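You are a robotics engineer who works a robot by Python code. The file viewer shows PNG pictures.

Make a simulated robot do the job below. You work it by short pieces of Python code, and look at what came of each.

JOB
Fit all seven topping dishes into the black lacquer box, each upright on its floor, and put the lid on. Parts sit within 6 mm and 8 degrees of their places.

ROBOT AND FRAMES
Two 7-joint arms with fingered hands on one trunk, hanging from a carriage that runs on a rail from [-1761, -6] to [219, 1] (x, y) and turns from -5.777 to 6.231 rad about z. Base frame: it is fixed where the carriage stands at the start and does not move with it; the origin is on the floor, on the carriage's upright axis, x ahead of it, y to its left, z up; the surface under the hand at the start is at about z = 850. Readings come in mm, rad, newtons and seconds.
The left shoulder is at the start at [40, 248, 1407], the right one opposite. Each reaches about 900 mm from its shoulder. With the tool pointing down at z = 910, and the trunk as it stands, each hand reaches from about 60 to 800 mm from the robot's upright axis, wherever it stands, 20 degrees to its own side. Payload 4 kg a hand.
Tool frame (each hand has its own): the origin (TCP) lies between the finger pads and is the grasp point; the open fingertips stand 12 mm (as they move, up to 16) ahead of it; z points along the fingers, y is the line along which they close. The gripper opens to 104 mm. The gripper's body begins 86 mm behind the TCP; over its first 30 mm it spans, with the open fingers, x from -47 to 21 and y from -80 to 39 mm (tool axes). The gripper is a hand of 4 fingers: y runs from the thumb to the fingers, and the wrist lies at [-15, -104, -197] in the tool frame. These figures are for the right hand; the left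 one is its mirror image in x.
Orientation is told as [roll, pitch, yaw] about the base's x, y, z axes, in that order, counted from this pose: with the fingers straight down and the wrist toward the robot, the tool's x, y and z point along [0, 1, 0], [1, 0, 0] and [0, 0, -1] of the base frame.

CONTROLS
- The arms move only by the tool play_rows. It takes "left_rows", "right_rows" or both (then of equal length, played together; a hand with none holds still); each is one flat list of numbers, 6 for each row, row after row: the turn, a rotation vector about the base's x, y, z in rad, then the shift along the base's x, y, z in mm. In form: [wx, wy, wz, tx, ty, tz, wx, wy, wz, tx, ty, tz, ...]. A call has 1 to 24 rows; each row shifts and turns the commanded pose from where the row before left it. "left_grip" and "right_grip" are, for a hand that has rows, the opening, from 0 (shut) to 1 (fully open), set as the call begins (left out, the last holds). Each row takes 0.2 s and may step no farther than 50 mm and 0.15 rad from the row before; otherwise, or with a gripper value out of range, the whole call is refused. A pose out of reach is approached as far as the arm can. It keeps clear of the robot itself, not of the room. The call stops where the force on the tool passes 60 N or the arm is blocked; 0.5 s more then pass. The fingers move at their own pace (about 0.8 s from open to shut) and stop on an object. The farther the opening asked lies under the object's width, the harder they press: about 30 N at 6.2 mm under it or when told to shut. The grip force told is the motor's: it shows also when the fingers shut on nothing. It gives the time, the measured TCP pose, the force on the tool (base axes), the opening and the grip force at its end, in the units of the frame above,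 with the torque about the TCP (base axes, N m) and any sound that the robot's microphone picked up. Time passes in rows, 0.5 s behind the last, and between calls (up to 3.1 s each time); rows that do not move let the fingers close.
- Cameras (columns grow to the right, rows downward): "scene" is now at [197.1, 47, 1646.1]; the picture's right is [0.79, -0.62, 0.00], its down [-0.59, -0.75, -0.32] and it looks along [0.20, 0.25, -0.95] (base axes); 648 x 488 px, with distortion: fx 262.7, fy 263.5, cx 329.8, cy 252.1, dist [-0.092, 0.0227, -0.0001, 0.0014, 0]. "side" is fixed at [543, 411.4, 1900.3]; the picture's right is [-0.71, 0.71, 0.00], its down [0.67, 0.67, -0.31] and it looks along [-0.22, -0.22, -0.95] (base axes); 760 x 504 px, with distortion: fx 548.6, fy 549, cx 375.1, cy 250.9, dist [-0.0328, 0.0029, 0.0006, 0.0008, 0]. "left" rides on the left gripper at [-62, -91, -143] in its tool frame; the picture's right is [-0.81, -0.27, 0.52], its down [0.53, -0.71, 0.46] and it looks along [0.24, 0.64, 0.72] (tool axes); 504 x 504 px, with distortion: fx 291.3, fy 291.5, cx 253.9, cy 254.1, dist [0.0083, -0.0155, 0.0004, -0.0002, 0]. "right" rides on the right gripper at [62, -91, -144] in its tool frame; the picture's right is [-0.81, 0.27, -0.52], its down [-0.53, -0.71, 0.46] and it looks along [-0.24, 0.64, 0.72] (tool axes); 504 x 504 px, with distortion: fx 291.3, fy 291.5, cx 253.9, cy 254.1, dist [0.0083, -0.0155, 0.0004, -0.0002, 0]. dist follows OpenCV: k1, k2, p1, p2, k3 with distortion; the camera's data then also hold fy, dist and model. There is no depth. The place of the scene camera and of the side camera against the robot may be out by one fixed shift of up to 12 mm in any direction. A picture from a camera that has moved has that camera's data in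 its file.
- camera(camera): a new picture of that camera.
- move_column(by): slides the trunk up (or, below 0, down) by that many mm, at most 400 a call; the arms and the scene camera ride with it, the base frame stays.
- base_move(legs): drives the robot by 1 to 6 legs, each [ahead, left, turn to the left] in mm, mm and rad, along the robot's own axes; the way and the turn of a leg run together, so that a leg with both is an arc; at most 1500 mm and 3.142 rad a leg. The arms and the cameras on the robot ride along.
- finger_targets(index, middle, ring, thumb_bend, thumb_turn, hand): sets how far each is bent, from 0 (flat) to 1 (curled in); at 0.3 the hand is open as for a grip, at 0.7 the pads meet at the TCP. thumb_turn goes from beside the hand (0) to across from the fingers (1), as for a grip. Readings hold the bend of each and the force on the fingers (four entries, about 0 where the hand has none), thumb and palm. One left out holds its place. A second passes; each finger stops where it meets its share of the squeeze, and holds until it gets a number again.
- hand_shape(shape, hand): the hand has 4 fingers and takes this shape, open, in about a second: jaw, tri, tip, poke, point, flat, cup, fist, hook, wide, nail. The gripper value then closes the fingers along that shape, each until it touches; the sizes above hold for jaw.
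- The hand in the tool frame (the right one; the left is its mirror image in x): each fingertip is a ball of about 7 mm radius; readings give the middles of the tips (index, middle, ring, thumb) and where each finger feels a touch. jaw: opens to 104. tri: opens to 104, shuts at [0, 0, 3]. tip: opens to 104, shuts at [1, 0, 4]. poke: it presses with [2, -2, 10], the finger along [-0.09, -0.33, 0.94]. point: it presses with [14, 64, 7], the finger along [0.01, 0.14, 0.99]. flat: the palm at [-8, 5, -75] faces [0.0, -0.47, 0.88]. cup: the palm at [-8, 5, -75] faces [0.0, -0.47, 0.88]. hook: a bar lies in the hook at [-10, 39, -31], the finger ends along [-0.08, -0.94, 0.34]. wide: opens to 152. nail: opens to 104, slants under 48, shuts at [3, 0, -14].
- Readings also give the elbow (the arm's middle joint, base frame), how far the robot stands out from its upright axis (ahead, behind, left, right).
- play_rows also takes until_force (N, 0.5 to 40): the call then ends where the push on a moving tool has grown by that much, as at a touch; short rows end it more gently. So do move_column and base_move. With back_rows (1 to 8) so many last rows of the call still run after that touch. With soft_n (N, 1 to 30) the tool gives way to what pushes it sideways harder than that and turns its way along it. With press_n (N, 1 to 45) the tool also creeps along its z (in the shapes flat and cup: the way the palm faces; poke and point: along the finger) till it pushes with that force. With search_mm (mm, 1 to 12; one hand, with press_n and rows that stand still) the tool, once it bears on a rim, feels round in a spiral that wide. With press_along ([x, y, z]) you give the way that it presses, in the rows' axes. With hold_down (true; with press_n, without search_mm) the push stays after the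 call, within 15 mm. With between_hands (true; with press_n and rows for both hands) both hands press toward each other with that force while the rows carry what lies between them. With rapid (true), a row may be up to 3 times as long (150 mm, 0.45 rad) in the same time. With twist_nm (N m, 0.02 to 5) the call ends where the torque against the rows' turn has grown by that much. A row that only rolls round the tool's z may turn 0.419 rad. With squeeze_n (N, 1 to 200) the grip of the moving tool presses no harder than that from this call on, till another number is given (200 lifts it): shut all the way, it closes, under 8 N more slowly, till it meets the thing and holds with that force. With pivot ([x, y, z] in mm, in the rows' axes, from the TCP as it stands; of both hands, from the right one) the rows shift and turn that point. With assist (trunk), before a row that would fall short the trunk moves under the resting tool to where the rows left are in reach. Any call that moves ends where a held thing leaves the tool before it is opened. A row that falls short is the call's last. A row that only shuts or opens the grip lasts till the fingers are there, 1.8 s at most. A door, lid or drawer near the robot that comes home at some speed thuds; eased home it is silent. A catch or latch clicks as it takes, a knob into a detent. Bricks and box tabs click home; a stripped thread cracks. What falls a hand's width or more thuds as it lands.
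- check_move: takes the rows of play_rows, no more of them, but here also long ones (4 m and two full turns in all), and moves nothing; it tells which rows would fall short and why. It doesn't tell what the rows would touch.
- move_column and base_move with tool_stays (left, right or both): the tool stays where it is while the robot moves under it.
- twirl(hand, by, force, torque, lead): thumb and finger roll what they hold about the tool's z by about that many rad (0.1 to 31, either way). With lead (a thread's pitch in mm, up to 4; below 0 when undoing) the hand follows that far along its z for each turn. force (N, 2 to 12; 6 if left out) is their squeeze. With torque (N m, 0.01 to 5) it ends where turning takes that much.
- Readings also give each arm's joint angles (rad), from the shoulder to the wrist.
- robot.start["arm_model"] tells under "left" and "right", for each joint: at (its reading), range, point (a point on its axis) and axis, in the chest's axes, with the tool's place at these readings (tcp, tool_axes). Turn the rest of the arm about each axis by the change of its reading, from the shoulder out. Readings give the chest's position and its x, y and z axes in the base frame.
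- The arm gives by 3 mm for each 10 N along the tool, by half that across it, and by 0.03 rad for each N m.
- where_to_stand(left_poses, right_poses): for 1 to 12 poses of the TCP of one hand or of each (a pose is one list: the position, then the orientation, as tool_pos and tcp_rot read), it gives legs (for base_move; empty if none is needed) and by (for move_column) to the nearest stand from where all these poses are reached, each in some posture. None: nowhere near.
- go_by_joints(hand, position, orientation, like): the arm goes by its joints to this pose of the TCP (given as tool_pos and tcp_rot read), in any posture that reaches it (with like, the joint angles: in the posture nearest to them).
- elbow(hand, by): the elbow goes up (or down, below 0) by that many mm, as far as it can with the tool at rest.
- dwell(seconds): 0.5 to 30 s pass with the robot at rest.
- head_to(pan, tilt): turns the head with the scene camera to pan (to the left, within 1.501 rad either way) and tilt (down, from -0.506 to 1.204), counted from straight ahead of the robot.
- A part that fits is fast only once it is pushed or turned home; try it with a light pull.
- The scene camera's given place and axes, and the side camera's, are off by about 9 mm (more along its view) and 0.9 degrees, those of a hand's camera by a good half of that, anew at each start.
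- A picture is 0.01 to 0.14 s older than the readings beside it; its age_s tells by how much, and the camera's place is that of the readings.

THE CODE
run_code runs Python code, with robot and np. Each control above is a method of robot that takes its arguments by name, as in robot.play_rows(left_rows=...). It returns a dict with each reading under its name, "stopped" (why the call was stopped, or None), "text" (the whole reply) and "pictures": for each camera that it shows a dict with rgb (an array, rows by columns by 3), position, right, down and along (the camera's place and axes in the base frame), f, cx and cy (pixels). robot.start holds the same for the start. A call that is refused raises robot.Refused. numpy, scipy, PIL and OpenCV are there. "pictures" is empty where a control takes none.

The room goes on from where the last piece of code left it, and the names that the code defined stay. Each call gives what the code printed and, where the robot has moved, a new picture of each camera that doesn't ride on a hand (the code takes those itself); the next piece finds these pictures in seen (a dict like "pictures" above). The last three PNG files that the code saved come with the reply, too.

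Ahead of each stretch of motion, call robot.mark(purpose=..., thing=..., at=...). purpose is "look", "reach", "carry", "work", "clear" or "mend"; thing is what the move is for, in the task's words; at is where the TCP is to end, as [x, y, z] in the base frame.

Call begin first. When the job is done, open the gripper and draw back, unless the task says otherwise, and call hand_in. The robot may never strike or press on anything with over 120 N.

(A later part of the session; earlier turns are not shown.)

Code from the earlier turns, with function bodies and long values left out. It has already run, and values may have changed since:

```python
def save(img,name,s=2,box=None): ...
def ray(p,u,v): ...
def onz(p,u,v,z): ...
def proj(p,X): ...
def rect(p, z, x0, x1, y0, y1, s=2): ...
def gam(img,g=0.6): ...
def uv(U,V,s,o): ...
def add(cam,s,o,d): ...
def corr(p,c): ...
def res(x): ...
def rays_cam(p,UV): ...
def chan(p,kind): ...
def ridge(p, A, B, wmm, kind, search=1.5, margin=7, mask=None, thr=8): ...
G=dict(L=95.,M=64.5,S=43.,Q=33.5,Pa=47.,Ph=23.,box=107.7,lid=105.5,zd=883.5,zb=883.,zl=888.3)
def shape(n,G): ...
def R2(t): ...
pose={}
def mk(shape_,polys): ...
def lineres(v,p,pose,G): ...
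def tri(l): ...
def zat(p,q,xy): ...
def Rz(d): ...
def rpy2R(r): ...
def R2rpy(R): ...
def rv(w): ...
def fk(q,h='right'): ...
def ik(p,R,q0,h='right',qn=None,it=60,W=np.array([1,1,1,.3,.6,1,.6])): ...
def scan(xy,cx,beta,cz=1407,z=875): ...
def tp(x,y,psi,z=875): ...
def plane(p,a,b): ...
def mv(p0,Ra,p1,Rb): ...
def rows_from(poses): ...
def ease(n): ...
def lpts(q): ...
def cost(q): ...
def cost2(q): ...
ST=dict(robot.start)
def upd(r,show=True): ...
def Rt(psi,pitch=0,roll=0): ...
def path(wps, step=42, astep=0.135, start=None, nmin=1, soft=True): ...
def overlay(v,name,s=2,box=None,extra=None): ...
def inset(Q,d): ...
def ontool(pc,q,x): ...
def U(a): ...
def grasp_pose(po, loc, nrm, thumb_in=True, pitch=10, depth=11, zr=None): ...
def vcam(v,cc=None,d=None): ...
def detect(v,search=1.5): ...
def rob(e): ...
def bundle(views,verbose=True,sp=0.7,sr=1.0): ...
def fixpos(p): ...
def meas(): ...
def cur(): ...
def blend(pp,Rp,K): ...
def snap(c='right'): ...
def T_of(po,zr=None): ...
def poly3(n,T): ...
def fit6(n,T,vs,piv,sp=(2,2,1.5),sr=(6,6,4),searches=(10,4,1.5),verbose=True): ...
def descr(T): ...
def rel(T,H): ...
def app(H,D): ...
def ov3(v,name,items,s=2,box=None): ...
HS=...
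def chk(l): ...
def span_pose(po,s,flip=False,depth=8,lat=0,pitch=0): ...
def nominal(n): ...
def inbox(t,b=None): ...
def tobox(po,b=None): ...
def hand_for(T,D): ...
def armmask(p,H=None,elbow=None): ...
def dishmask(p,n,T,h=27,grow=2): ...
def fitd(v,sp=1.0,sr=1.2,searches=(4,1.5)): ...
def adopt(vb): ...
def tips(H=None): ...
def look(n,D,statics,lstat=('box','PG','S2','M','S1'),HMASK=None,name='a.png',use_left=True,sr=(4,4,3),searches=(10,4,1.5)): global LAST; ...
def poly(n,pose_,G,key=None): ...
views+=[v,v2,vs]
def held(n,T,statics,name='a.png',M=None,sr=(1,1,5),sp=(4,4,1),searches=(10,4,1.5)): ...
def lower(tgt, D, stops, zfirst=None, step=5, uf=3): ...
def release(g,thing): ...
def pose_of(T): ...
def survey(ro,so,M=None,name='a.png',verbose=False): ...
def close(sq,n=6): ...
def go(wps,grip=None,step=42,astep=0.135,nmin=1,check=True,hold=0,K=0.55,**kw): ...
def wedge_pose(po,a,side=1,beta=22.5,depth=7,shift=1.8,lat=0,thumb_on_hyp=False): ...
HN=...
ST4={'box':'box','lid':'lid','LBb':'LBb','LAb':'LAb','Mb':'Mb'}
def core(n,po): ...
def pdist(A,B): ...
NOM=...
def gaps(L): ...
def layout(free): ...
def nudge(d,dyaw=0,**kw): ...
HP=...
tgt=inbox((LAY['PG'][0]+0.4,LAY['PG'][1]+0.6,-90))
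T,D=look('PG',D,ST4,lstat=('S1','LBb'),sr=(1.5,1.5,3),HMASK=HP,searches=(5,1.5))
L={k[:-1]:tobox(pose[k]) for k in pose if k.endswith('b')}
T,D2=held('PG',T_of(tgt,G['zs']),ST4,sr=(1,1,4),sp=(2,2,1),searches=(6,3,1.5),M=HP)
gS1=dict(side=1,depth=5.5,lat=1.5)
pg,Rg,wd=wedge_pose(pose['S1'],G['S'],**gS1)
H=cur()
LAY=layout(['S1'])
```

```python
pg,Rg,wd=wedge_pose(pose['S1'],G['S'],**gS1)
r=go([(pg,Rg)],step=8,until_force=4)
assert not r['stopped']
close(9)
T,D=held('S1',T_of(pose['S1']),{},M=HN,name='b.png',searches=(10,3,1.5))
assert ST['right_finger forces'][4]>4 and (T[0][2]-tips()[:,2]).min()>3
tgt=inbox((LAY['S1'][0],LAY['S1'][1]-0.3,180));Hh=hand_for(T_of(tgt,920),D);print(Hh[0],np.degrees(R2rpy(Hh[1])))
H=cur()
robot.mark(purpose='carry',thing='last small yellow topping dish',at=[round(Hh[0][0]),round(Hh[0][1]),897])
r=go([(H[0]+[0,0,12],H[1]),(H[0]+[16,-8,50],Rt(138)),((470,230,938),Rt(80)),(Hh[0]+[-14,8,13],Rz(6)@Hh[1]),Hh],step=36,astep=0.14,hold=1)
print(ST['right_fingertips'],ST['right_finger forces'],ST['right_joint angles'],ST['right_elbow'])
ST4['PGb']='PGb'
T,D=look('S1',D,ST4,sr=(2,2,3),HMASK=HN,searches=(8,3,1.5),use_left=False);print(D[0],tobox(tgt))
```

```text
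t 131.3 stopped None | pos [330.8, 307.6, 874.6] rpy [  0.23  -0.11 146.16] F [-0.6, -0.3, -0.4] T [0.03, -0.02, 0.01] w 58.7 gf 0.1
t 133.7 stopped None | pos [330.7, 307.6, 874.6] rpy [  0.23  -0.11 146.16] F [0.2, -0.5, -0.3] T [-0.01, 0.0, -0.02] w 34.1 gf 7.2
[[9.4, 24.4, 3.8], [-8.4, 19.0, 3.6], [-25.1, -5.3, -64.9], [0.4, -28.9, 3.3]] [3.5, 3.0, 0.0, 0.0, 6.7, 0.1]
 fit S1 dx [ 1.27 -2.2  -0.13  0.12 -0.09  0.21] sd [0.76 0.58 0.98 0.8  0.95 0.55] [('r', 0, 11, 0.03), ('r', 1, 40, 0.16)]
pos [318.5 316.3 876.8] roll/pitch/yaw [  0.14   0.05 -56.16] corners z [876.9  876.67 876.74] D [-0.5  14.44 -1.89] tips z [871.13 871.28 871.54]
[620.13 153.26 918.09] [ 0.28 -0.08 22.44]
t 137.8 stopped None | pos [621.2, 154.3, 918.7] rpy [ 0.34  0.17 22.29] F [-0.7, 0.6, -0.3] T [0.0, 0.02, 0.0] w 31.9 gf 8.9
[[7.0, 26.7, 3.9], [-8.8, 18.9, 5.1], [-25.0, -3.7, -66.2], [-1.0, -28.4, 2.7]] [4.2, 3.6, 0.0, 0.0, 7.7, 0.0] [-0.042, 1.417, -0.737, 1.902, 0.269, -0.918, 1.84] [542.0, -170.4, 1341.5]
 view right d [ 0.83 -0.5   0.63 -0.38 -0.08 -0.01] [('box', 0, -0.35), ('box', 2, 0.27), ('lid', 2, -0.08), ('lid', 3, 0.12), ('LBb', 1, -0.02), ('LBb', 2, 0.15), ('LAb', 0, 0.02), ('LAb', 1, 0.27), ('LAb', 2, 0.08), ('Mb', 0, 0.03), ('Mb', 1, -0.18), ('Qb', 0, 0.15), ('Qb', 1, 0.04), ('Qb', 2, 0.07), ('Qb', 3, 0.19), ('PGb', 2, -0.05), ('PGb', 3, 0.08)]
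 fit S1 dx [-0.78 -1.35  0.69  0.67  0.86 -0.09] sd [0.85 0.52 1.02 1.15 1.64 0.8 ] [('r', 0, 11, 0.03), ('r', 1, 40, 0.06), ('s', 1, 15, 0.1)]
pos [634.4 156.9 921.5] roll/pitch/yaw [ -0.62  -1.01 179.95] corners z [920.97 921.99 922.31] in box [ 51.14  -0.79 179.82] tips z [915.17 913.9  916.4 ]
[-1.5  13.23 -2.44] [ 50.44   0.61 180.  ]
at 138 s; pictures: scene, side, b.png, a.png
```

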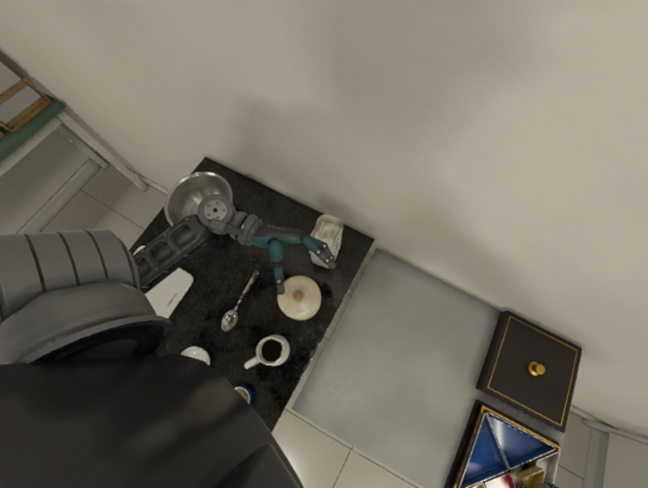

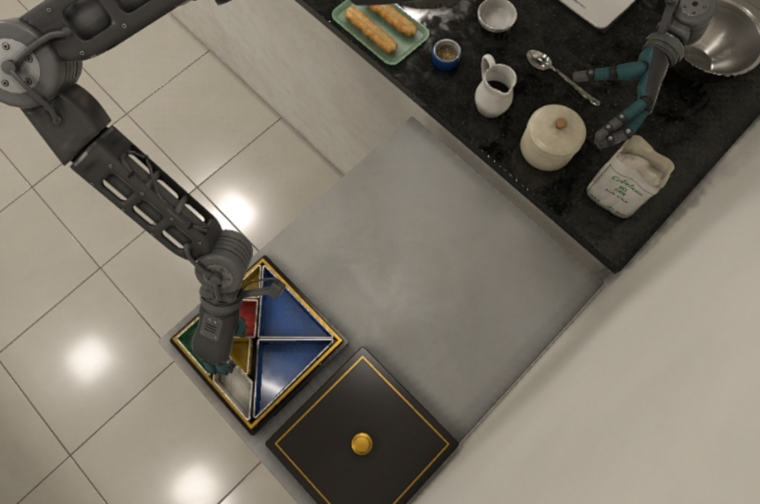

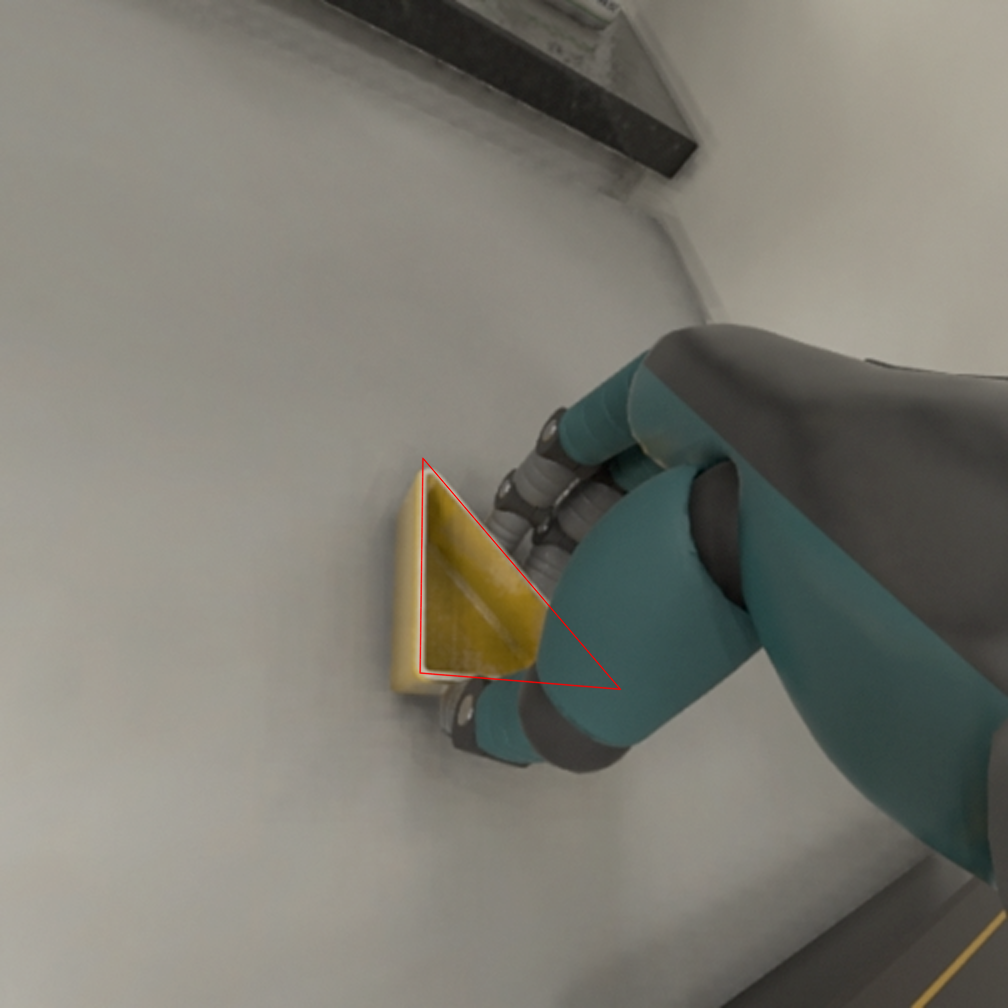

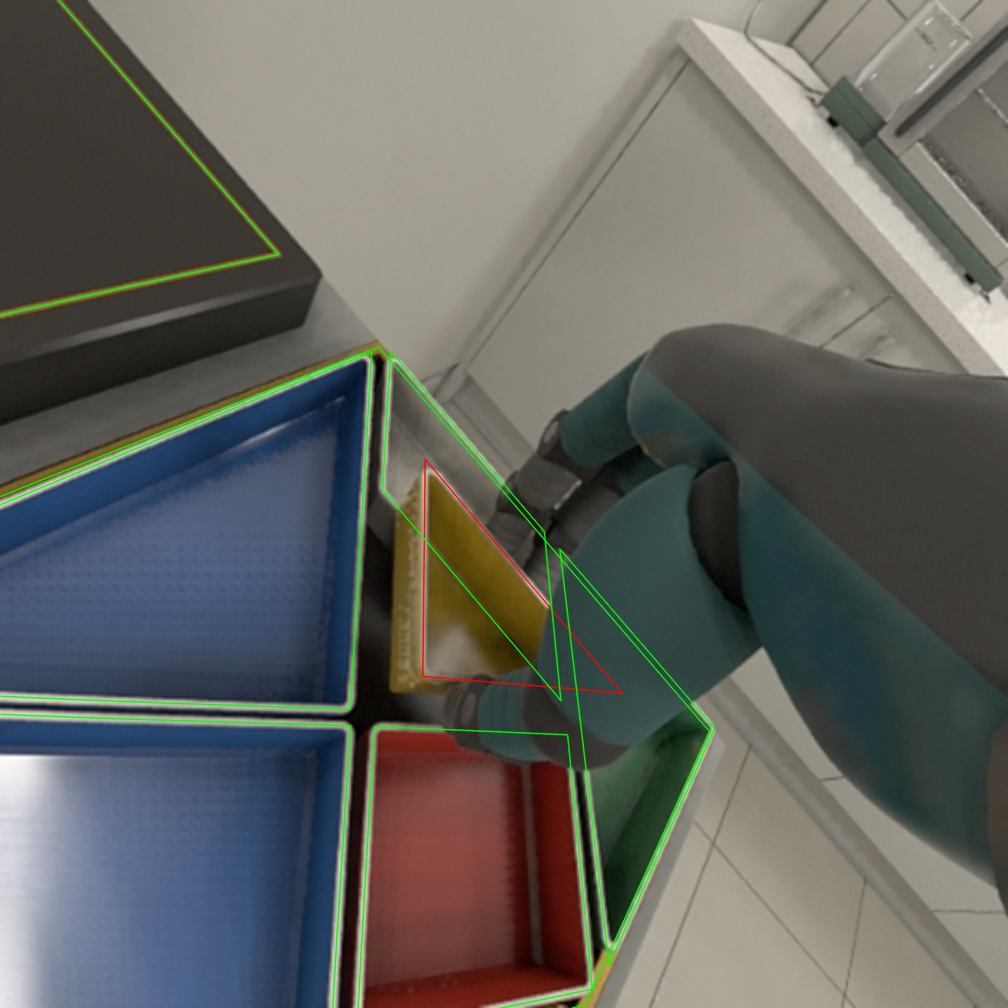

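```python
H=cur();Tl=T_of(pose_of(T),T[0][2]-0.3);D=rel(Tl,H)
r=lower(tgt,D,{0:G['zs']+0.2,1:G['zs']-0.3,2:G['zs']+0.2},zfirst=917)
HN2=mk((504,504),[[(238,268),(247,232),(315,170),(350,155),(504,175),(504,504),(490,450),(420,415),(378,332),(305,388),(262,390),(222,378),(219,346),(236,338),(262,334),(270,300),(255,283)]])
T,D=look('S1',D,ST4,sr=(1.5,1.5,3),HMASK=HN2,searches=(5,2,1.5),use_left=False);print(D[0],tobox(tgt))
L={k[:-1]:tobox(pose[k]) for k in pose if k.endswith('b')};L['S1']=tobox(pose_of(T));print({k:round(float(v),1) for k,v in gaps(L).items() if 'S1' in k and v<10})
```

```text
rim at release 901.5
t 139.3 stopped None | pos [618.5, 152.8, 899.1] rpy [ 0.34  0.17 22.4 ] F [0.1, -0.8, -1.2] T [0.04, -0.03, -0.02] w 33.8 gf 9.3
[[7.8, 24.3, 4.4], [-9.0, 17.8, 5.0], [-25.0, -3.7, -66.2], [0.5, -27.9, 2.7]] [4.0, 3.9, 0.0, 0.1, 8.0, 0.0]
 view right d [-0.1   0.01 -0.02  0.24  0.02 -0.2 ] [('box', 0, 0.02), ('lid', 2, 0.0), ('lid', 3, 0.04), ('LBb', 1, 0.01), ('LBb', 2, 0.23), ('LAb', 0, 0.01), ('LAb', 1, 0.21), ('LAb', 2, 0.1), ('Mb', 0, -0.1), ('Mb', 1, -0.07), ('Mb', 2, -0.04), ('Qb', 0, 0.17), ('Qb', 2, 0.16), ('PGb', 2, -0.1), ('PGb', 3, 0.03)]
 fit S1 dx [ 0.15  0.76  0.6   0.43 -0.09 -0.3 ] sd [0.85 0.45 1.04 1.31 1.41 0.65] [('r', 0, 5, 0.02), ('r', 1, 40, 0.13), ('s', 1, 15, 0.05)]
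pos [632.4 158.  902. ] roll/pitch/yaw [ -0.44   0.03 179.75] corners z [901.59 902.32 901.94] in box [ 49.2    0.28 179.62] tips z [894.8  894.12 896.58]
[-0.94 13.64 -2.78] [ 50.44   0.61 180.  ]
{('LB', 'S1'): 2.8, ('LA', 'S1'): 2.5, ('Q', 'S1'): 2.8, ('PG', 'S1'): 4.2}
at 139 s; pictures: scene, side, a.png
```

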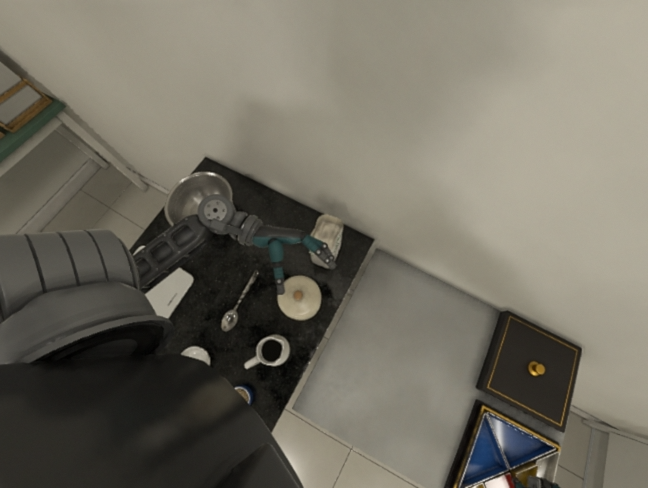

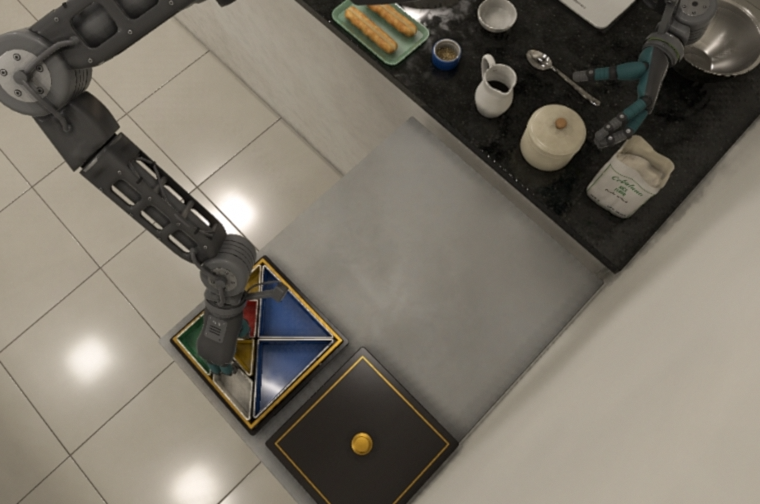

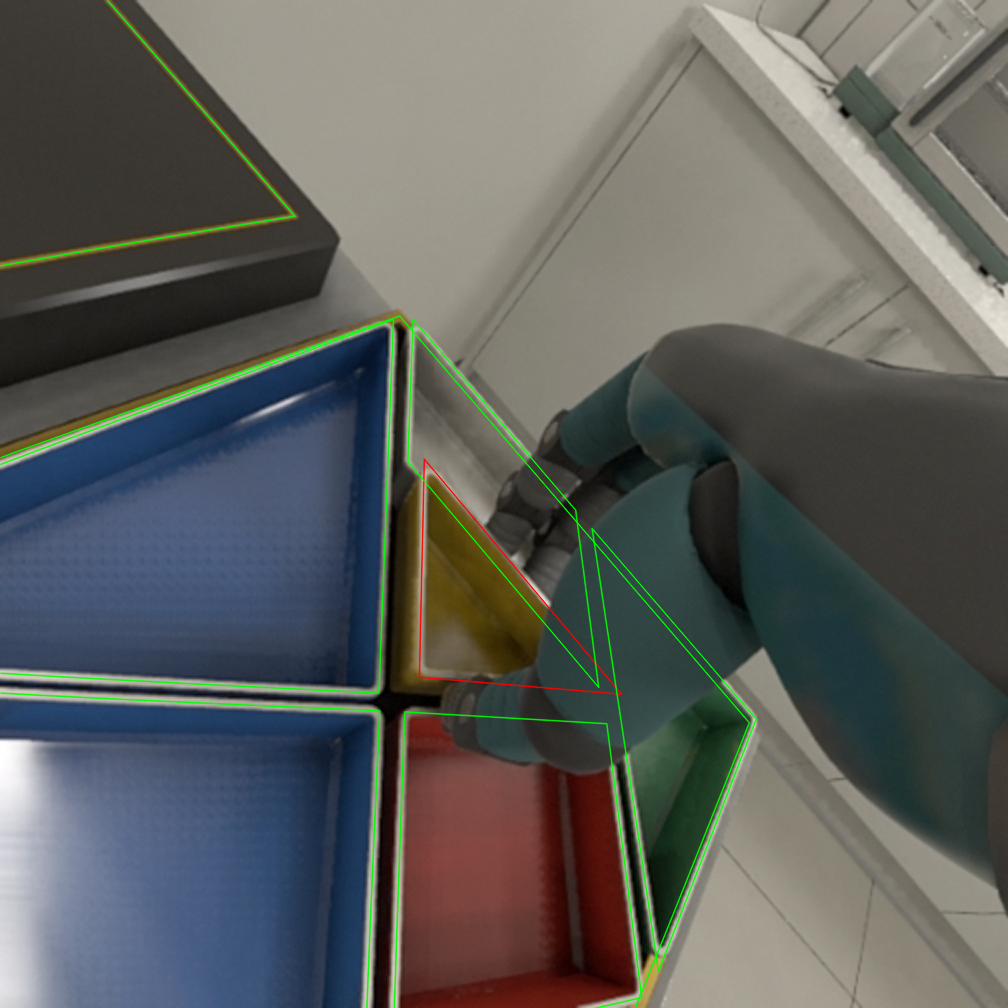

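```python
release(0.48,'last small yellow topping dish')
T,D2=held('S1',T_of(tgt,G['zs']),ST4,sr=(2,2,4),sp=(2,2,2),searches=(6,3,1.5),M=HN)
pose['S1b']=pose_of(T);print(tobox(pose['S1b']))
# lid and knob from the pictures taken so far
vv=[w for w in views if w['cam']=='right' and 'S2b' not in w['objs'] and 'Mb' in w['objs'] and 'lid' in w['objs']]
print(len(vv));save(gam(vv[0]['p']['rgb'],0.6),'b.png',6,(100,0,330,180));save(gam(vv[-1]['p']['rgb'],0.55),'c.png',6,(70,280,290,410))
```

```text
t 140.7 stopped None | pos [618.7, 152.6, 899.4] rpy [ 0.34  0.17 22.29] F [0.2, -0.3, 0.7] T [0.03, -0.01, 0.02] w 49.6 gf 0.0
[[8.8, 31.6, 3.4], [-8.8, 32.6, 4.5], [-24.7, -6.7, -56.6], [0.0, -33.5, 3.1]] [0.1, 0.1, 0.0, 0.1, 0.0, 0.0] []
 view right d [ 0.16 -0.05  0.22  0.43 -0.03 -0.07] [('box', 0, -0.03), ('box', 2, 0.55), ('lid', 2, -0.03), ('lid', 3, 0.06), ('LBb', 1, 0.01), ('LBb', 2, 0.25), ('LAb', 0, -0.0), ('LAb', 1, 0.2), ('LAb', 2, 0.06), ('Mb', 0, -0.07), ('Mb', 1, -0.1), ('Mb', 2, -0.05), ('Qb', 0, 0.13), ('Qb', 2, 0.15), ('PGb', 2, -0.07), ('PGb', 3, 0.03)]
 fit S1 dx [-1.19  0.11  0.17 -0.25  0.31  0.51] sd [0.33 0.13 0.68 0.93 0.63 0.5 ] [('r', 0, 28, 0.03), ('r', 1, 40, 0.05), ('r', 2, 4, 0.04), ('s', 0, 8, 0.08), ('s', 1, 14, 0.15)]
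pos [632.4 158.5 886.6] roll/pitch/yaw [   0.25   -0.32 -179.36] corners z [886.8  886.39 886.86] D [-0.48 13.66 12.8 ] tips z [896.02 894.8  896.39]
[  49.14    0.78 -179.49]
0
Traceback (most recent call last):
  File "code61", line 7, in <module>
    print(len(vv));save(gam(vv[0]['p']['rgb'],0.6),'b.png',6,(100,0,330,180));save(gam(vv[-1]['p']['rgb'],0.55),'c.png',6,(70,280,290,410))
                            ~~^^^
IndexError: list index out of range
at 141 s; pictures: scene, side, a.png
```

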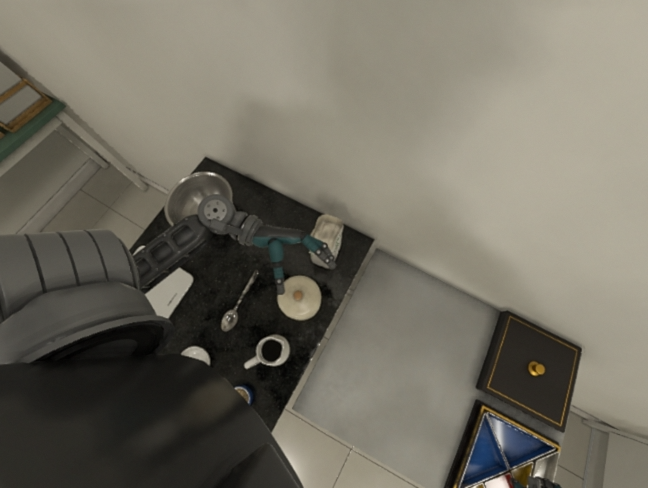

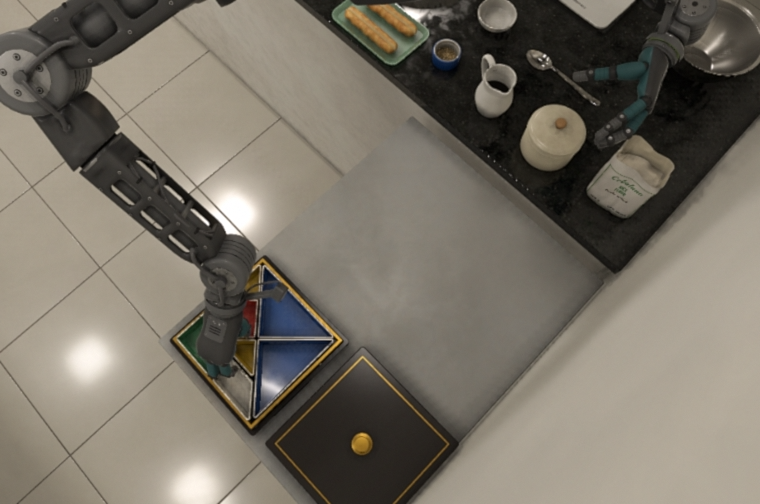

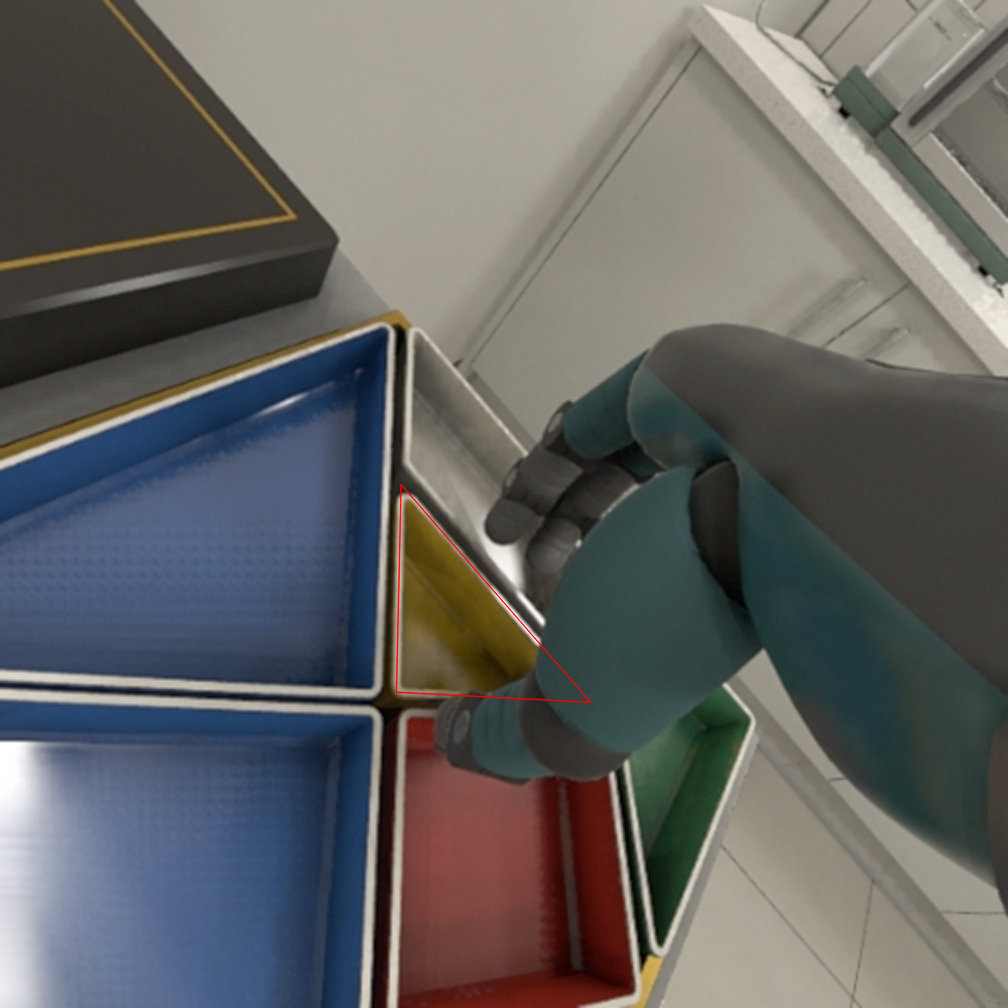

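```python
RV=[w for w in views if w['cam']=='right' and 'p' in w and 'tool' in w['p']]
for i,w in enumerate(RV): print(i,w['p']['tool'][0].round(0),round(float(np.degrees(R2rpy(w['p']['tool'][1])[2]))))
cand=[w for w in RV if abs(np.degrees(R2rpy(w['p']['tool'][1])[2])-64.3)<1.5 and w['p']['tool'][0][0]>500]
wk=cand[-1];pk=vcam(wk)
save(gam(wk['p']['rgb'],0.6),'b.png',7,(110,0,340,170));save(gam(wk['p']['rgb'],0.5),'c.png',10,(80,320,180,400));save(gam(wk['p']['rgb'],0.7),'a.png',16,(212,4,268,58))
print(pose['lid'],G)
```

```text
0 [ 458.   43. 1120.] 0
1 [ 346.   17. 1011.] 66
2 [ 124.  323. 1011.] 132
3 [131. 321. 898.] 131
4 [132. 320. 927.] 131
5 [177. 293. 896.] 99
6 [524. 158. 913.] 1
7 [522. 159. 891.] 1
8 [521. 158. 912.] 1
9 [331. 461. 899.] 117
10 [587. 227. 915.] 113
11 [588. 225. 891.] 112
12 [112. 109. 897.] 112
13 [652.  85. 911.] 113
14 [652.  83. 890.] 112
15 [333.  64. 897.] -151
16 [541.  73. 917.] 65
17 [542.  72. 890.] 64
18 [143. 426. 898.] 99
19 [585. 105. 917.] 45
20 [586. 107. 898.] 45
21 [302. 169. 897.] 83
22 [666. 183. 917.] 0
23 [667. 187. 890.] 0
24 [329. 309. 900.] 146
25 [621. 154. 918.] 22
26 [620. 154. 899.] 22
[571.32 424.82   0.39] {'L': 99.55909785197005, 'M': 69.00887381026179, 'S': 47.228208893623304, 'Q': 34.85207180082438, 'Pa': 49.56355402882711, 'Ph': 24.102438480619202, 'box': 109.23288885444545, 'lid': 106.6892828403138, 'zd': 876.9117857018828, 'zb': 878.2394265845707, 'zl': 883.0426308576841, 'zs': 886.5265160320023}
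at 141 s; pictures: b.png, c.png, a.png
```

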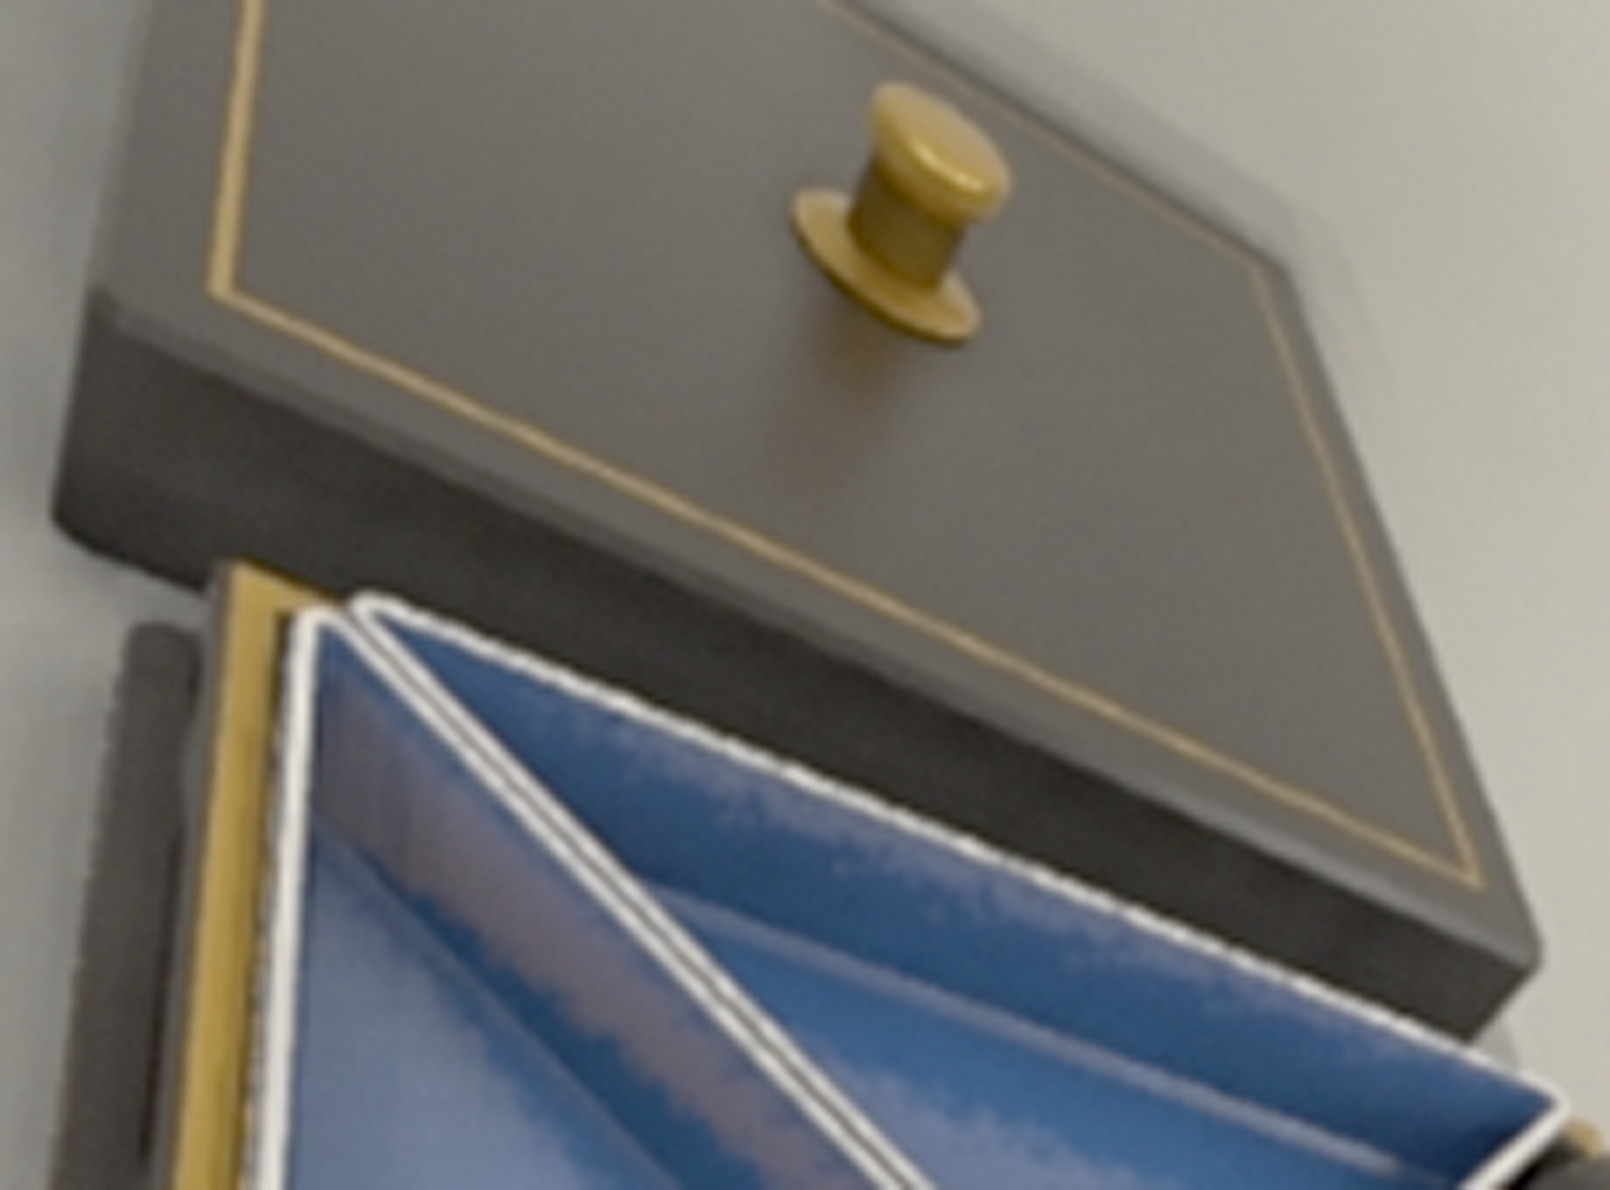

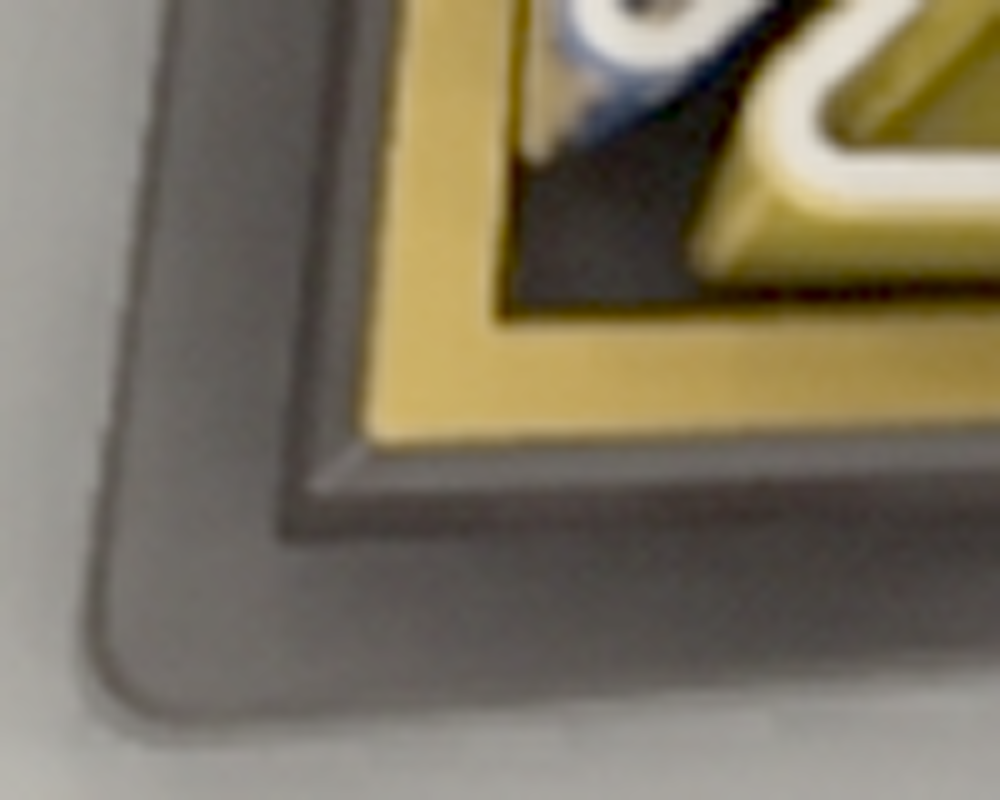

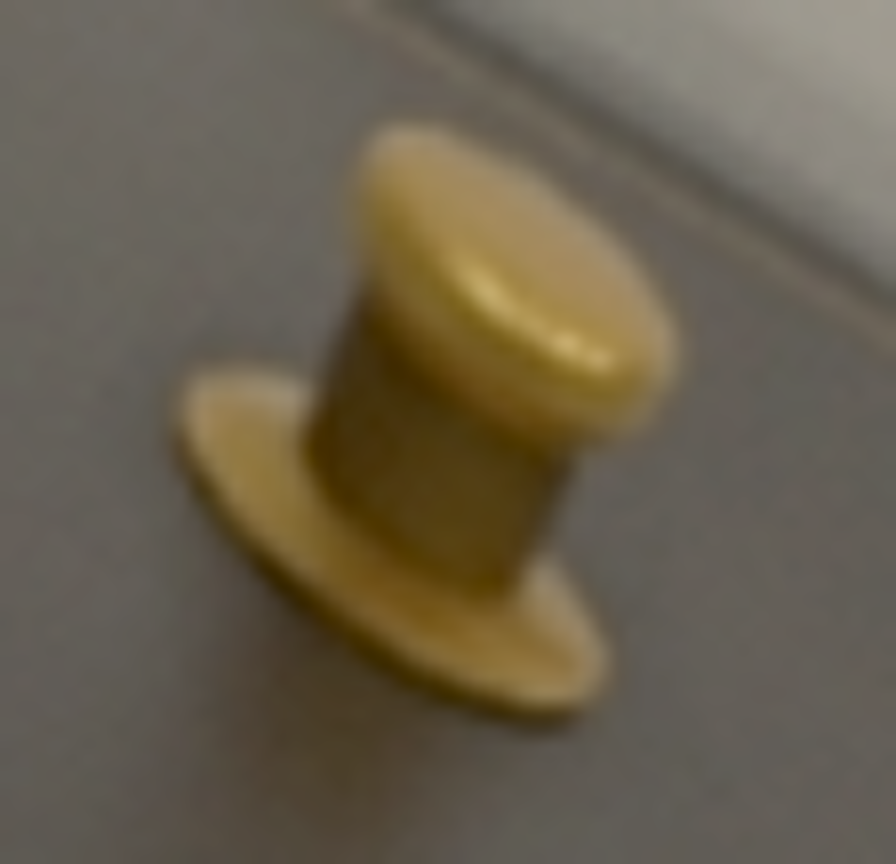

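```python
c=pose['lid'][:2];n=np.r_[c-pk['position'][:2],0];n/=np.linalg.norm(n);s=np.cross([0,0,1],n)
def onplane(q):
    d=ray(pk,*uv(*q,16,(212,4)));X=pk['position']+d*((np.r_[c,0]-pk['position'])@n)/(d@n);return np.array([(X-np.r_[c,0])@s,X[2]])
for nm,q in dict(capL=(355,175),capR=(675,375),stemLtop=(362,295),stemRtop=(578,455),stemLbot=(305,435),stemRbot=(520,585),baseL=(180,395),baseR=(605,690),topmid=(530,240)).items(): print(nm,onplane(q))
b=pose['box']
def bxy(X): return R2(-np.radians(b[2]))@(X[:2]-b[:2])
for nm,q,z in [('gold in',(503,320),G['zb']),('gold out',(368,440),G['zb']),('bevel',(308,492),G['zb']-2.5),('wall foot',(282,540),857),('plate -x',(125,300),857),('plate -y',(500,708),857)]: print(nm,bxy(onz(pk,*uv(*q,10,(80,320)),z)))
l=pose['lid']
for nm,q,z in [('lid bottom -y',(130,566),850.5),('lid bottom corner',(55,520),850.5),('lid top -y edge',(800,665),881),('lid far corner',(1538,965),881)]: print(nm,R2(-np.radians(l[2]))@(onz(pk,*uv(*q,7,(110,0)),z)[:2]-l[:2]))
```

```text
capL [ 13.03 903.44]
capR [-13.2  905.28]
stemLtop [  9.32 897.23]
stemRtop [ -9.36 897.01]
stemLbot [  9.14 887.08]
stemRbot [ -9.56 887.23]
baseL [ 18.49 884.31]
baseR [-18.62 884.61]
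topmid [  0.1 906.8]
gold in [-106.08 -106.54]
gold out [-111.53 -111.82]
bevel [-113.57 -113.56]
wall foot [-112.6  -112.63]
plate -x [-121.19 -100.54]
plate -y [-101.53 -121.35]
lid bottom -y [-110.63 -119.34]
lid bottom corner [-120.24 -115.82]
lid top -y edge [ -26.6  -128.86]
lid far corner [ 118.8  -119.38]
at 141 s; pictures: none, as the robot has not moved
```

```python
Rg=Rt(48);pg=np.r_[pose['lid'][:2],893.3]-Rg@np.array([0,-1.5,3.8]);print(pg)
H=cur()
robot.mark(purpose='reach',thing='knob of the lid',at=pg.round(0).tolist())
r=go([(H[0]+[0,2,18],H[1]),(H[0]+[-8,44,38],Rt(27)),(pg+[4,-26,46],Rt(46)),(pg+[0,0,32],Rg)],step=42,hold=1)
print(ST['right_fingertips'],ST['right_joint angles'],ST['right_elbow'])
v,vs=survey(['lid'],['box','LAb','LBb','Mb','S2b','Qb','PGb','S1b'],M=HP);print(pose['lid'],cur()[0])
L={k[:-1]:tobox(pose[k]) for k in pose if k.endswith('b')}
for k in L:
    d=L[k]-NOM[k];print(k,'off its place',np.linalg.norm(d[:2]).round(1),'mm',round((d[2]+45)%90-45,1),'deg')
save(vs['p']['rgb'],'b.png',6,(160,245,360,440))
```

```text
[572.33 425.94 897.1 ]
t 143.0 stopped None | pos [571.9, 426.0, 931.1] rpy [-0.23  0.11 47.84] F [0.6, 0.0, 0.0] T [0.03, -0.03, 0.01] w 49.6 gf 0.0
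[[8.8, 31.6, 3.4], [-8.8, 32.6, 4.5], [-24.6, -7.6, -56.3], [0.0, -33.5, 3.1]] [0.593, 0.756, -0.871, 1.375, 0.408, -0.953, 0.976] [493.6, -2.6, 1212.1]
 view right d [-0.07  0.46  0.53 -0.22 -0.42  0.74] [('lid', 0, 0.04), ('lid', 1, -0.02), ('lid', 2, 0.04), ('lid', 3, -0.08)]
{'LBb': [-104.63, -0.02, 0.08], 'LAb': [-3.13, 103.11, -89.5], 'Mb': [55.87, -56.33, -44.97], 'S2b': [-54.19, -103.29, 91.35], 'Qb': [-0.73, -54.15, 44.33], 'PGb': [80.37, 27.84, -90.29], 'S1b': [49.36, 0.78, -179.48]} box [583.18 157.59   0.13] zs 886.5 zd 876.9
[571.33 424.79   0.37] [572.05 426.4  930.72]
LB off its place 2.3 mm 0.1 deg
LA off its place 3.2 mm 0.5 deg
M off its place 3.5 mm 0.0 deg
S2 off its place 2.2 mm 1.3 deg
Q off its place 2.1 mm -0.7 deg
PG off its place 2.7 mm -0.3 deg
S1 off its place 1.1 mm 0.5 deg
at 143 s; pictures: scene, side, a.png, b.png
```

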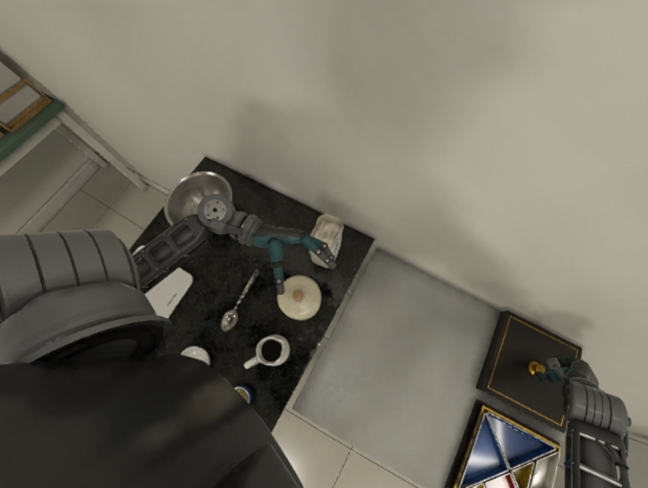

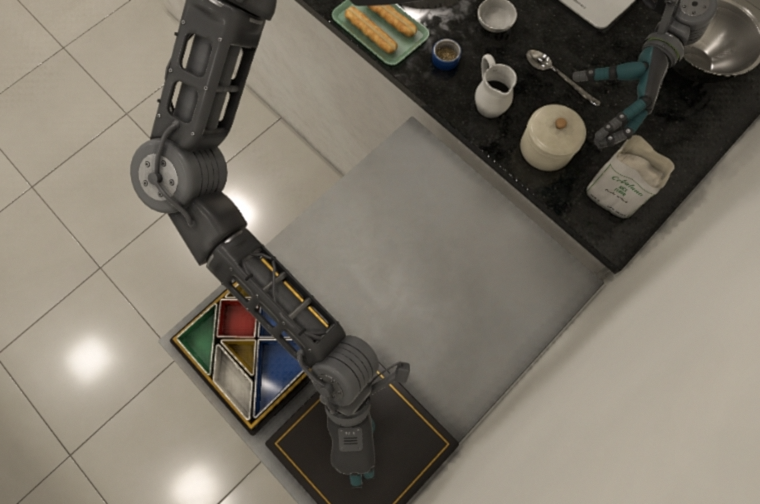

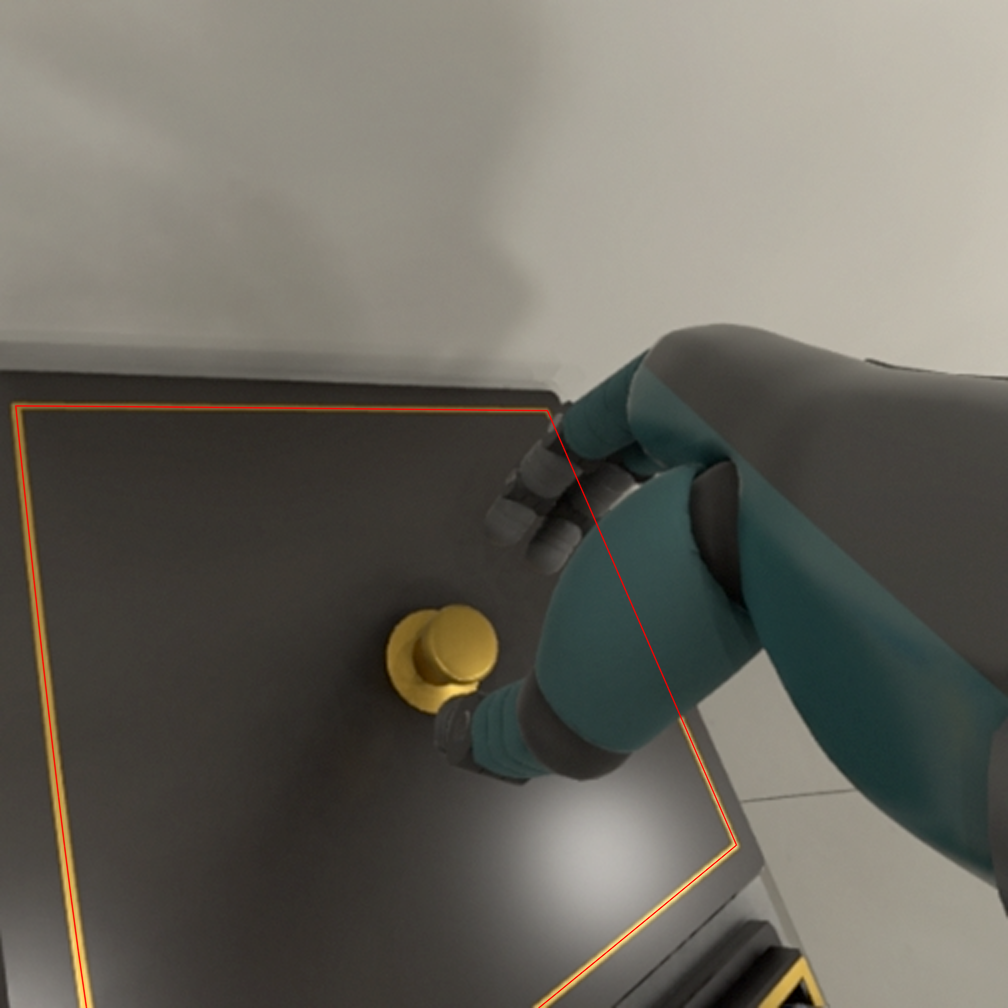

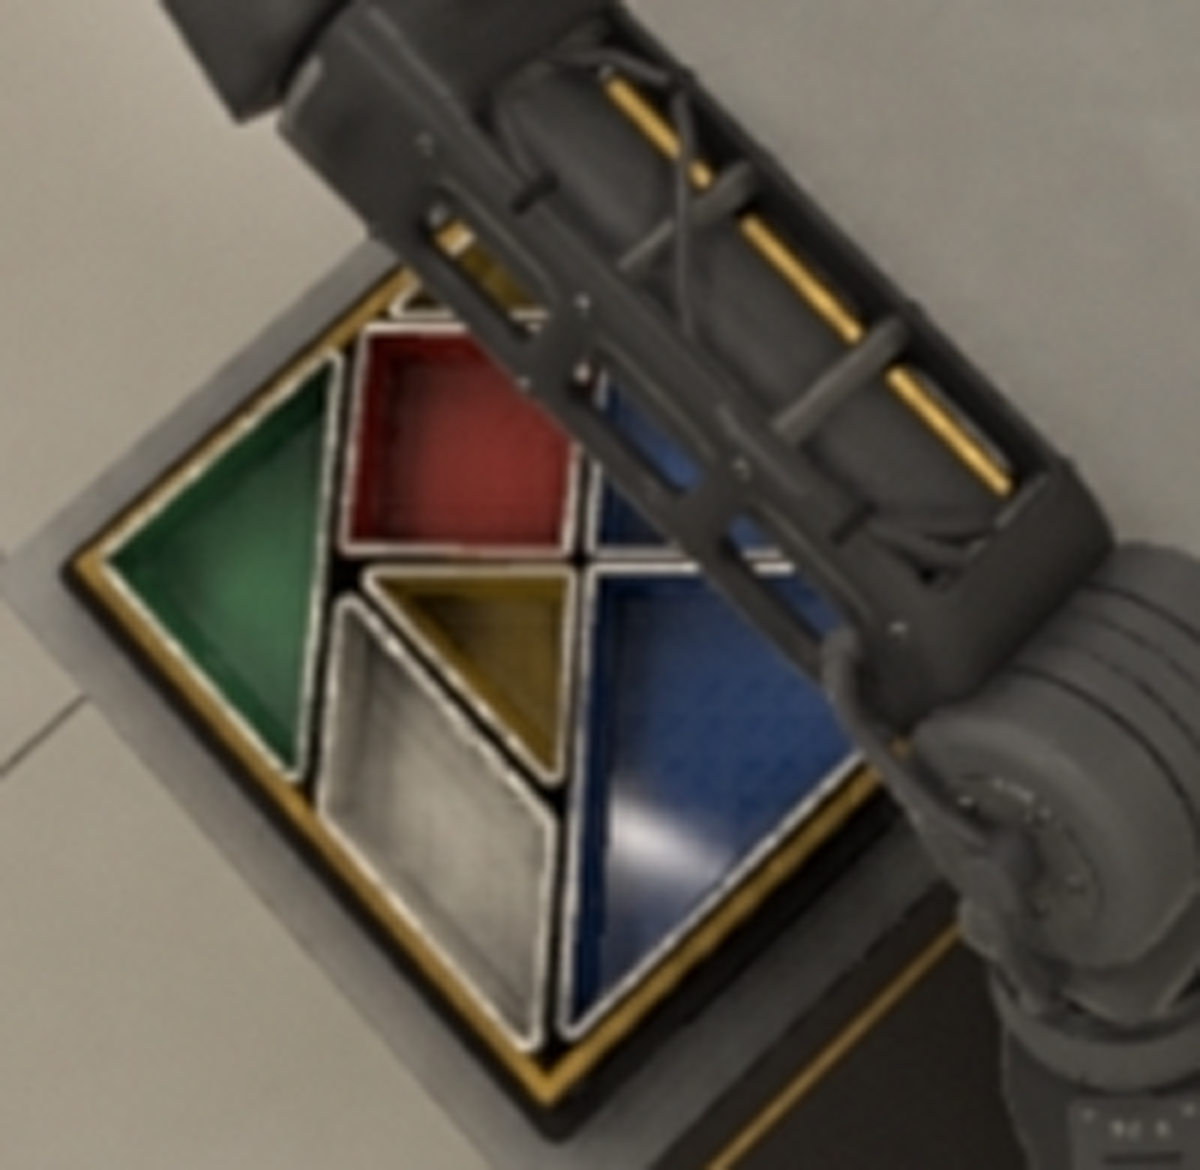

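```python
pg=np.r_[pose['lid'][:2],893.6]-Rg@np.array([0,-1.5,3.8])
r=go([(pg,Rg)],step=8,until_force=4,grip=0.42)
assert not r['stopped']
close(22)
v=dict(cam='right',p=snap(),mask=HS);vs=dict(cam='side',p=snap('side'));vs['mask']=armmask(vcam(vs))
vb=dict(cam='right',p=v['p'],objs={'box':'box','PGb':'PGb','LAb':'LAb'},mask=HS);fitd(vb);v['d']=vb.get('d')
if 'd' in vb: adopt(vb)
T=fit6('lid',T_of(pose['lid'],G['zl']),[v,vs],cur()[0],sp=(3,3,1),sr=(1,1,3));D=rel(T,cur());print(descr(T),D[0],tips()[:,2])
ov3(v,'a.png',[(poly3('lid',T),(255,0,0))])
```

```text
t 144.9 stopped None | pos [573.3, 425.9, 894.6] rpy [ 0.17  0.   48.01] F [-0.2, 0.1, -0.6] T [-0.01, 0.04, -0.04] w 44.2 gf 0.1
t 147.6 stopped None | pos [571.6, 426.4, 896.1] rpy [-0.06 -0.23 48.07] F [-1.6, -0.8, 2.8] T [0.02, -0.12, 0.06] w 10.7 gf 21.7
[[7.4, 10.1, 2.9], [-9.6, 9.8, 4.3], [-25.0, -6.2, -64.0], [0.8, -19.3, 2.9]] [10.1, 15.4, 0.0, 0.0, 21.7, 0.0]
 fit lid dx [-1.66 -1.26  0.24 -0.34 -0.11 -0.02] sd [0.19 0.18 0.15 0.15 0.15 0.09] [('r', 0, 40, 0.05), ('r', 2, 16, 0.05), ('r', 3, 13, 0.12), ('s', 0, 24, 0.04), ('s', 1, 20, 0.05), ('s', 2, 17, 0.1), ('s', 3, 25, 0.03)]
pos [569.7 423.5 883.3] roll/pitch/yaw [-0.34 -0.1   0.36] [ 0.7  -3.95 12.54] [892.97 891.54 892.96]
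at 148 s; pictures: scene, side, a.png
```

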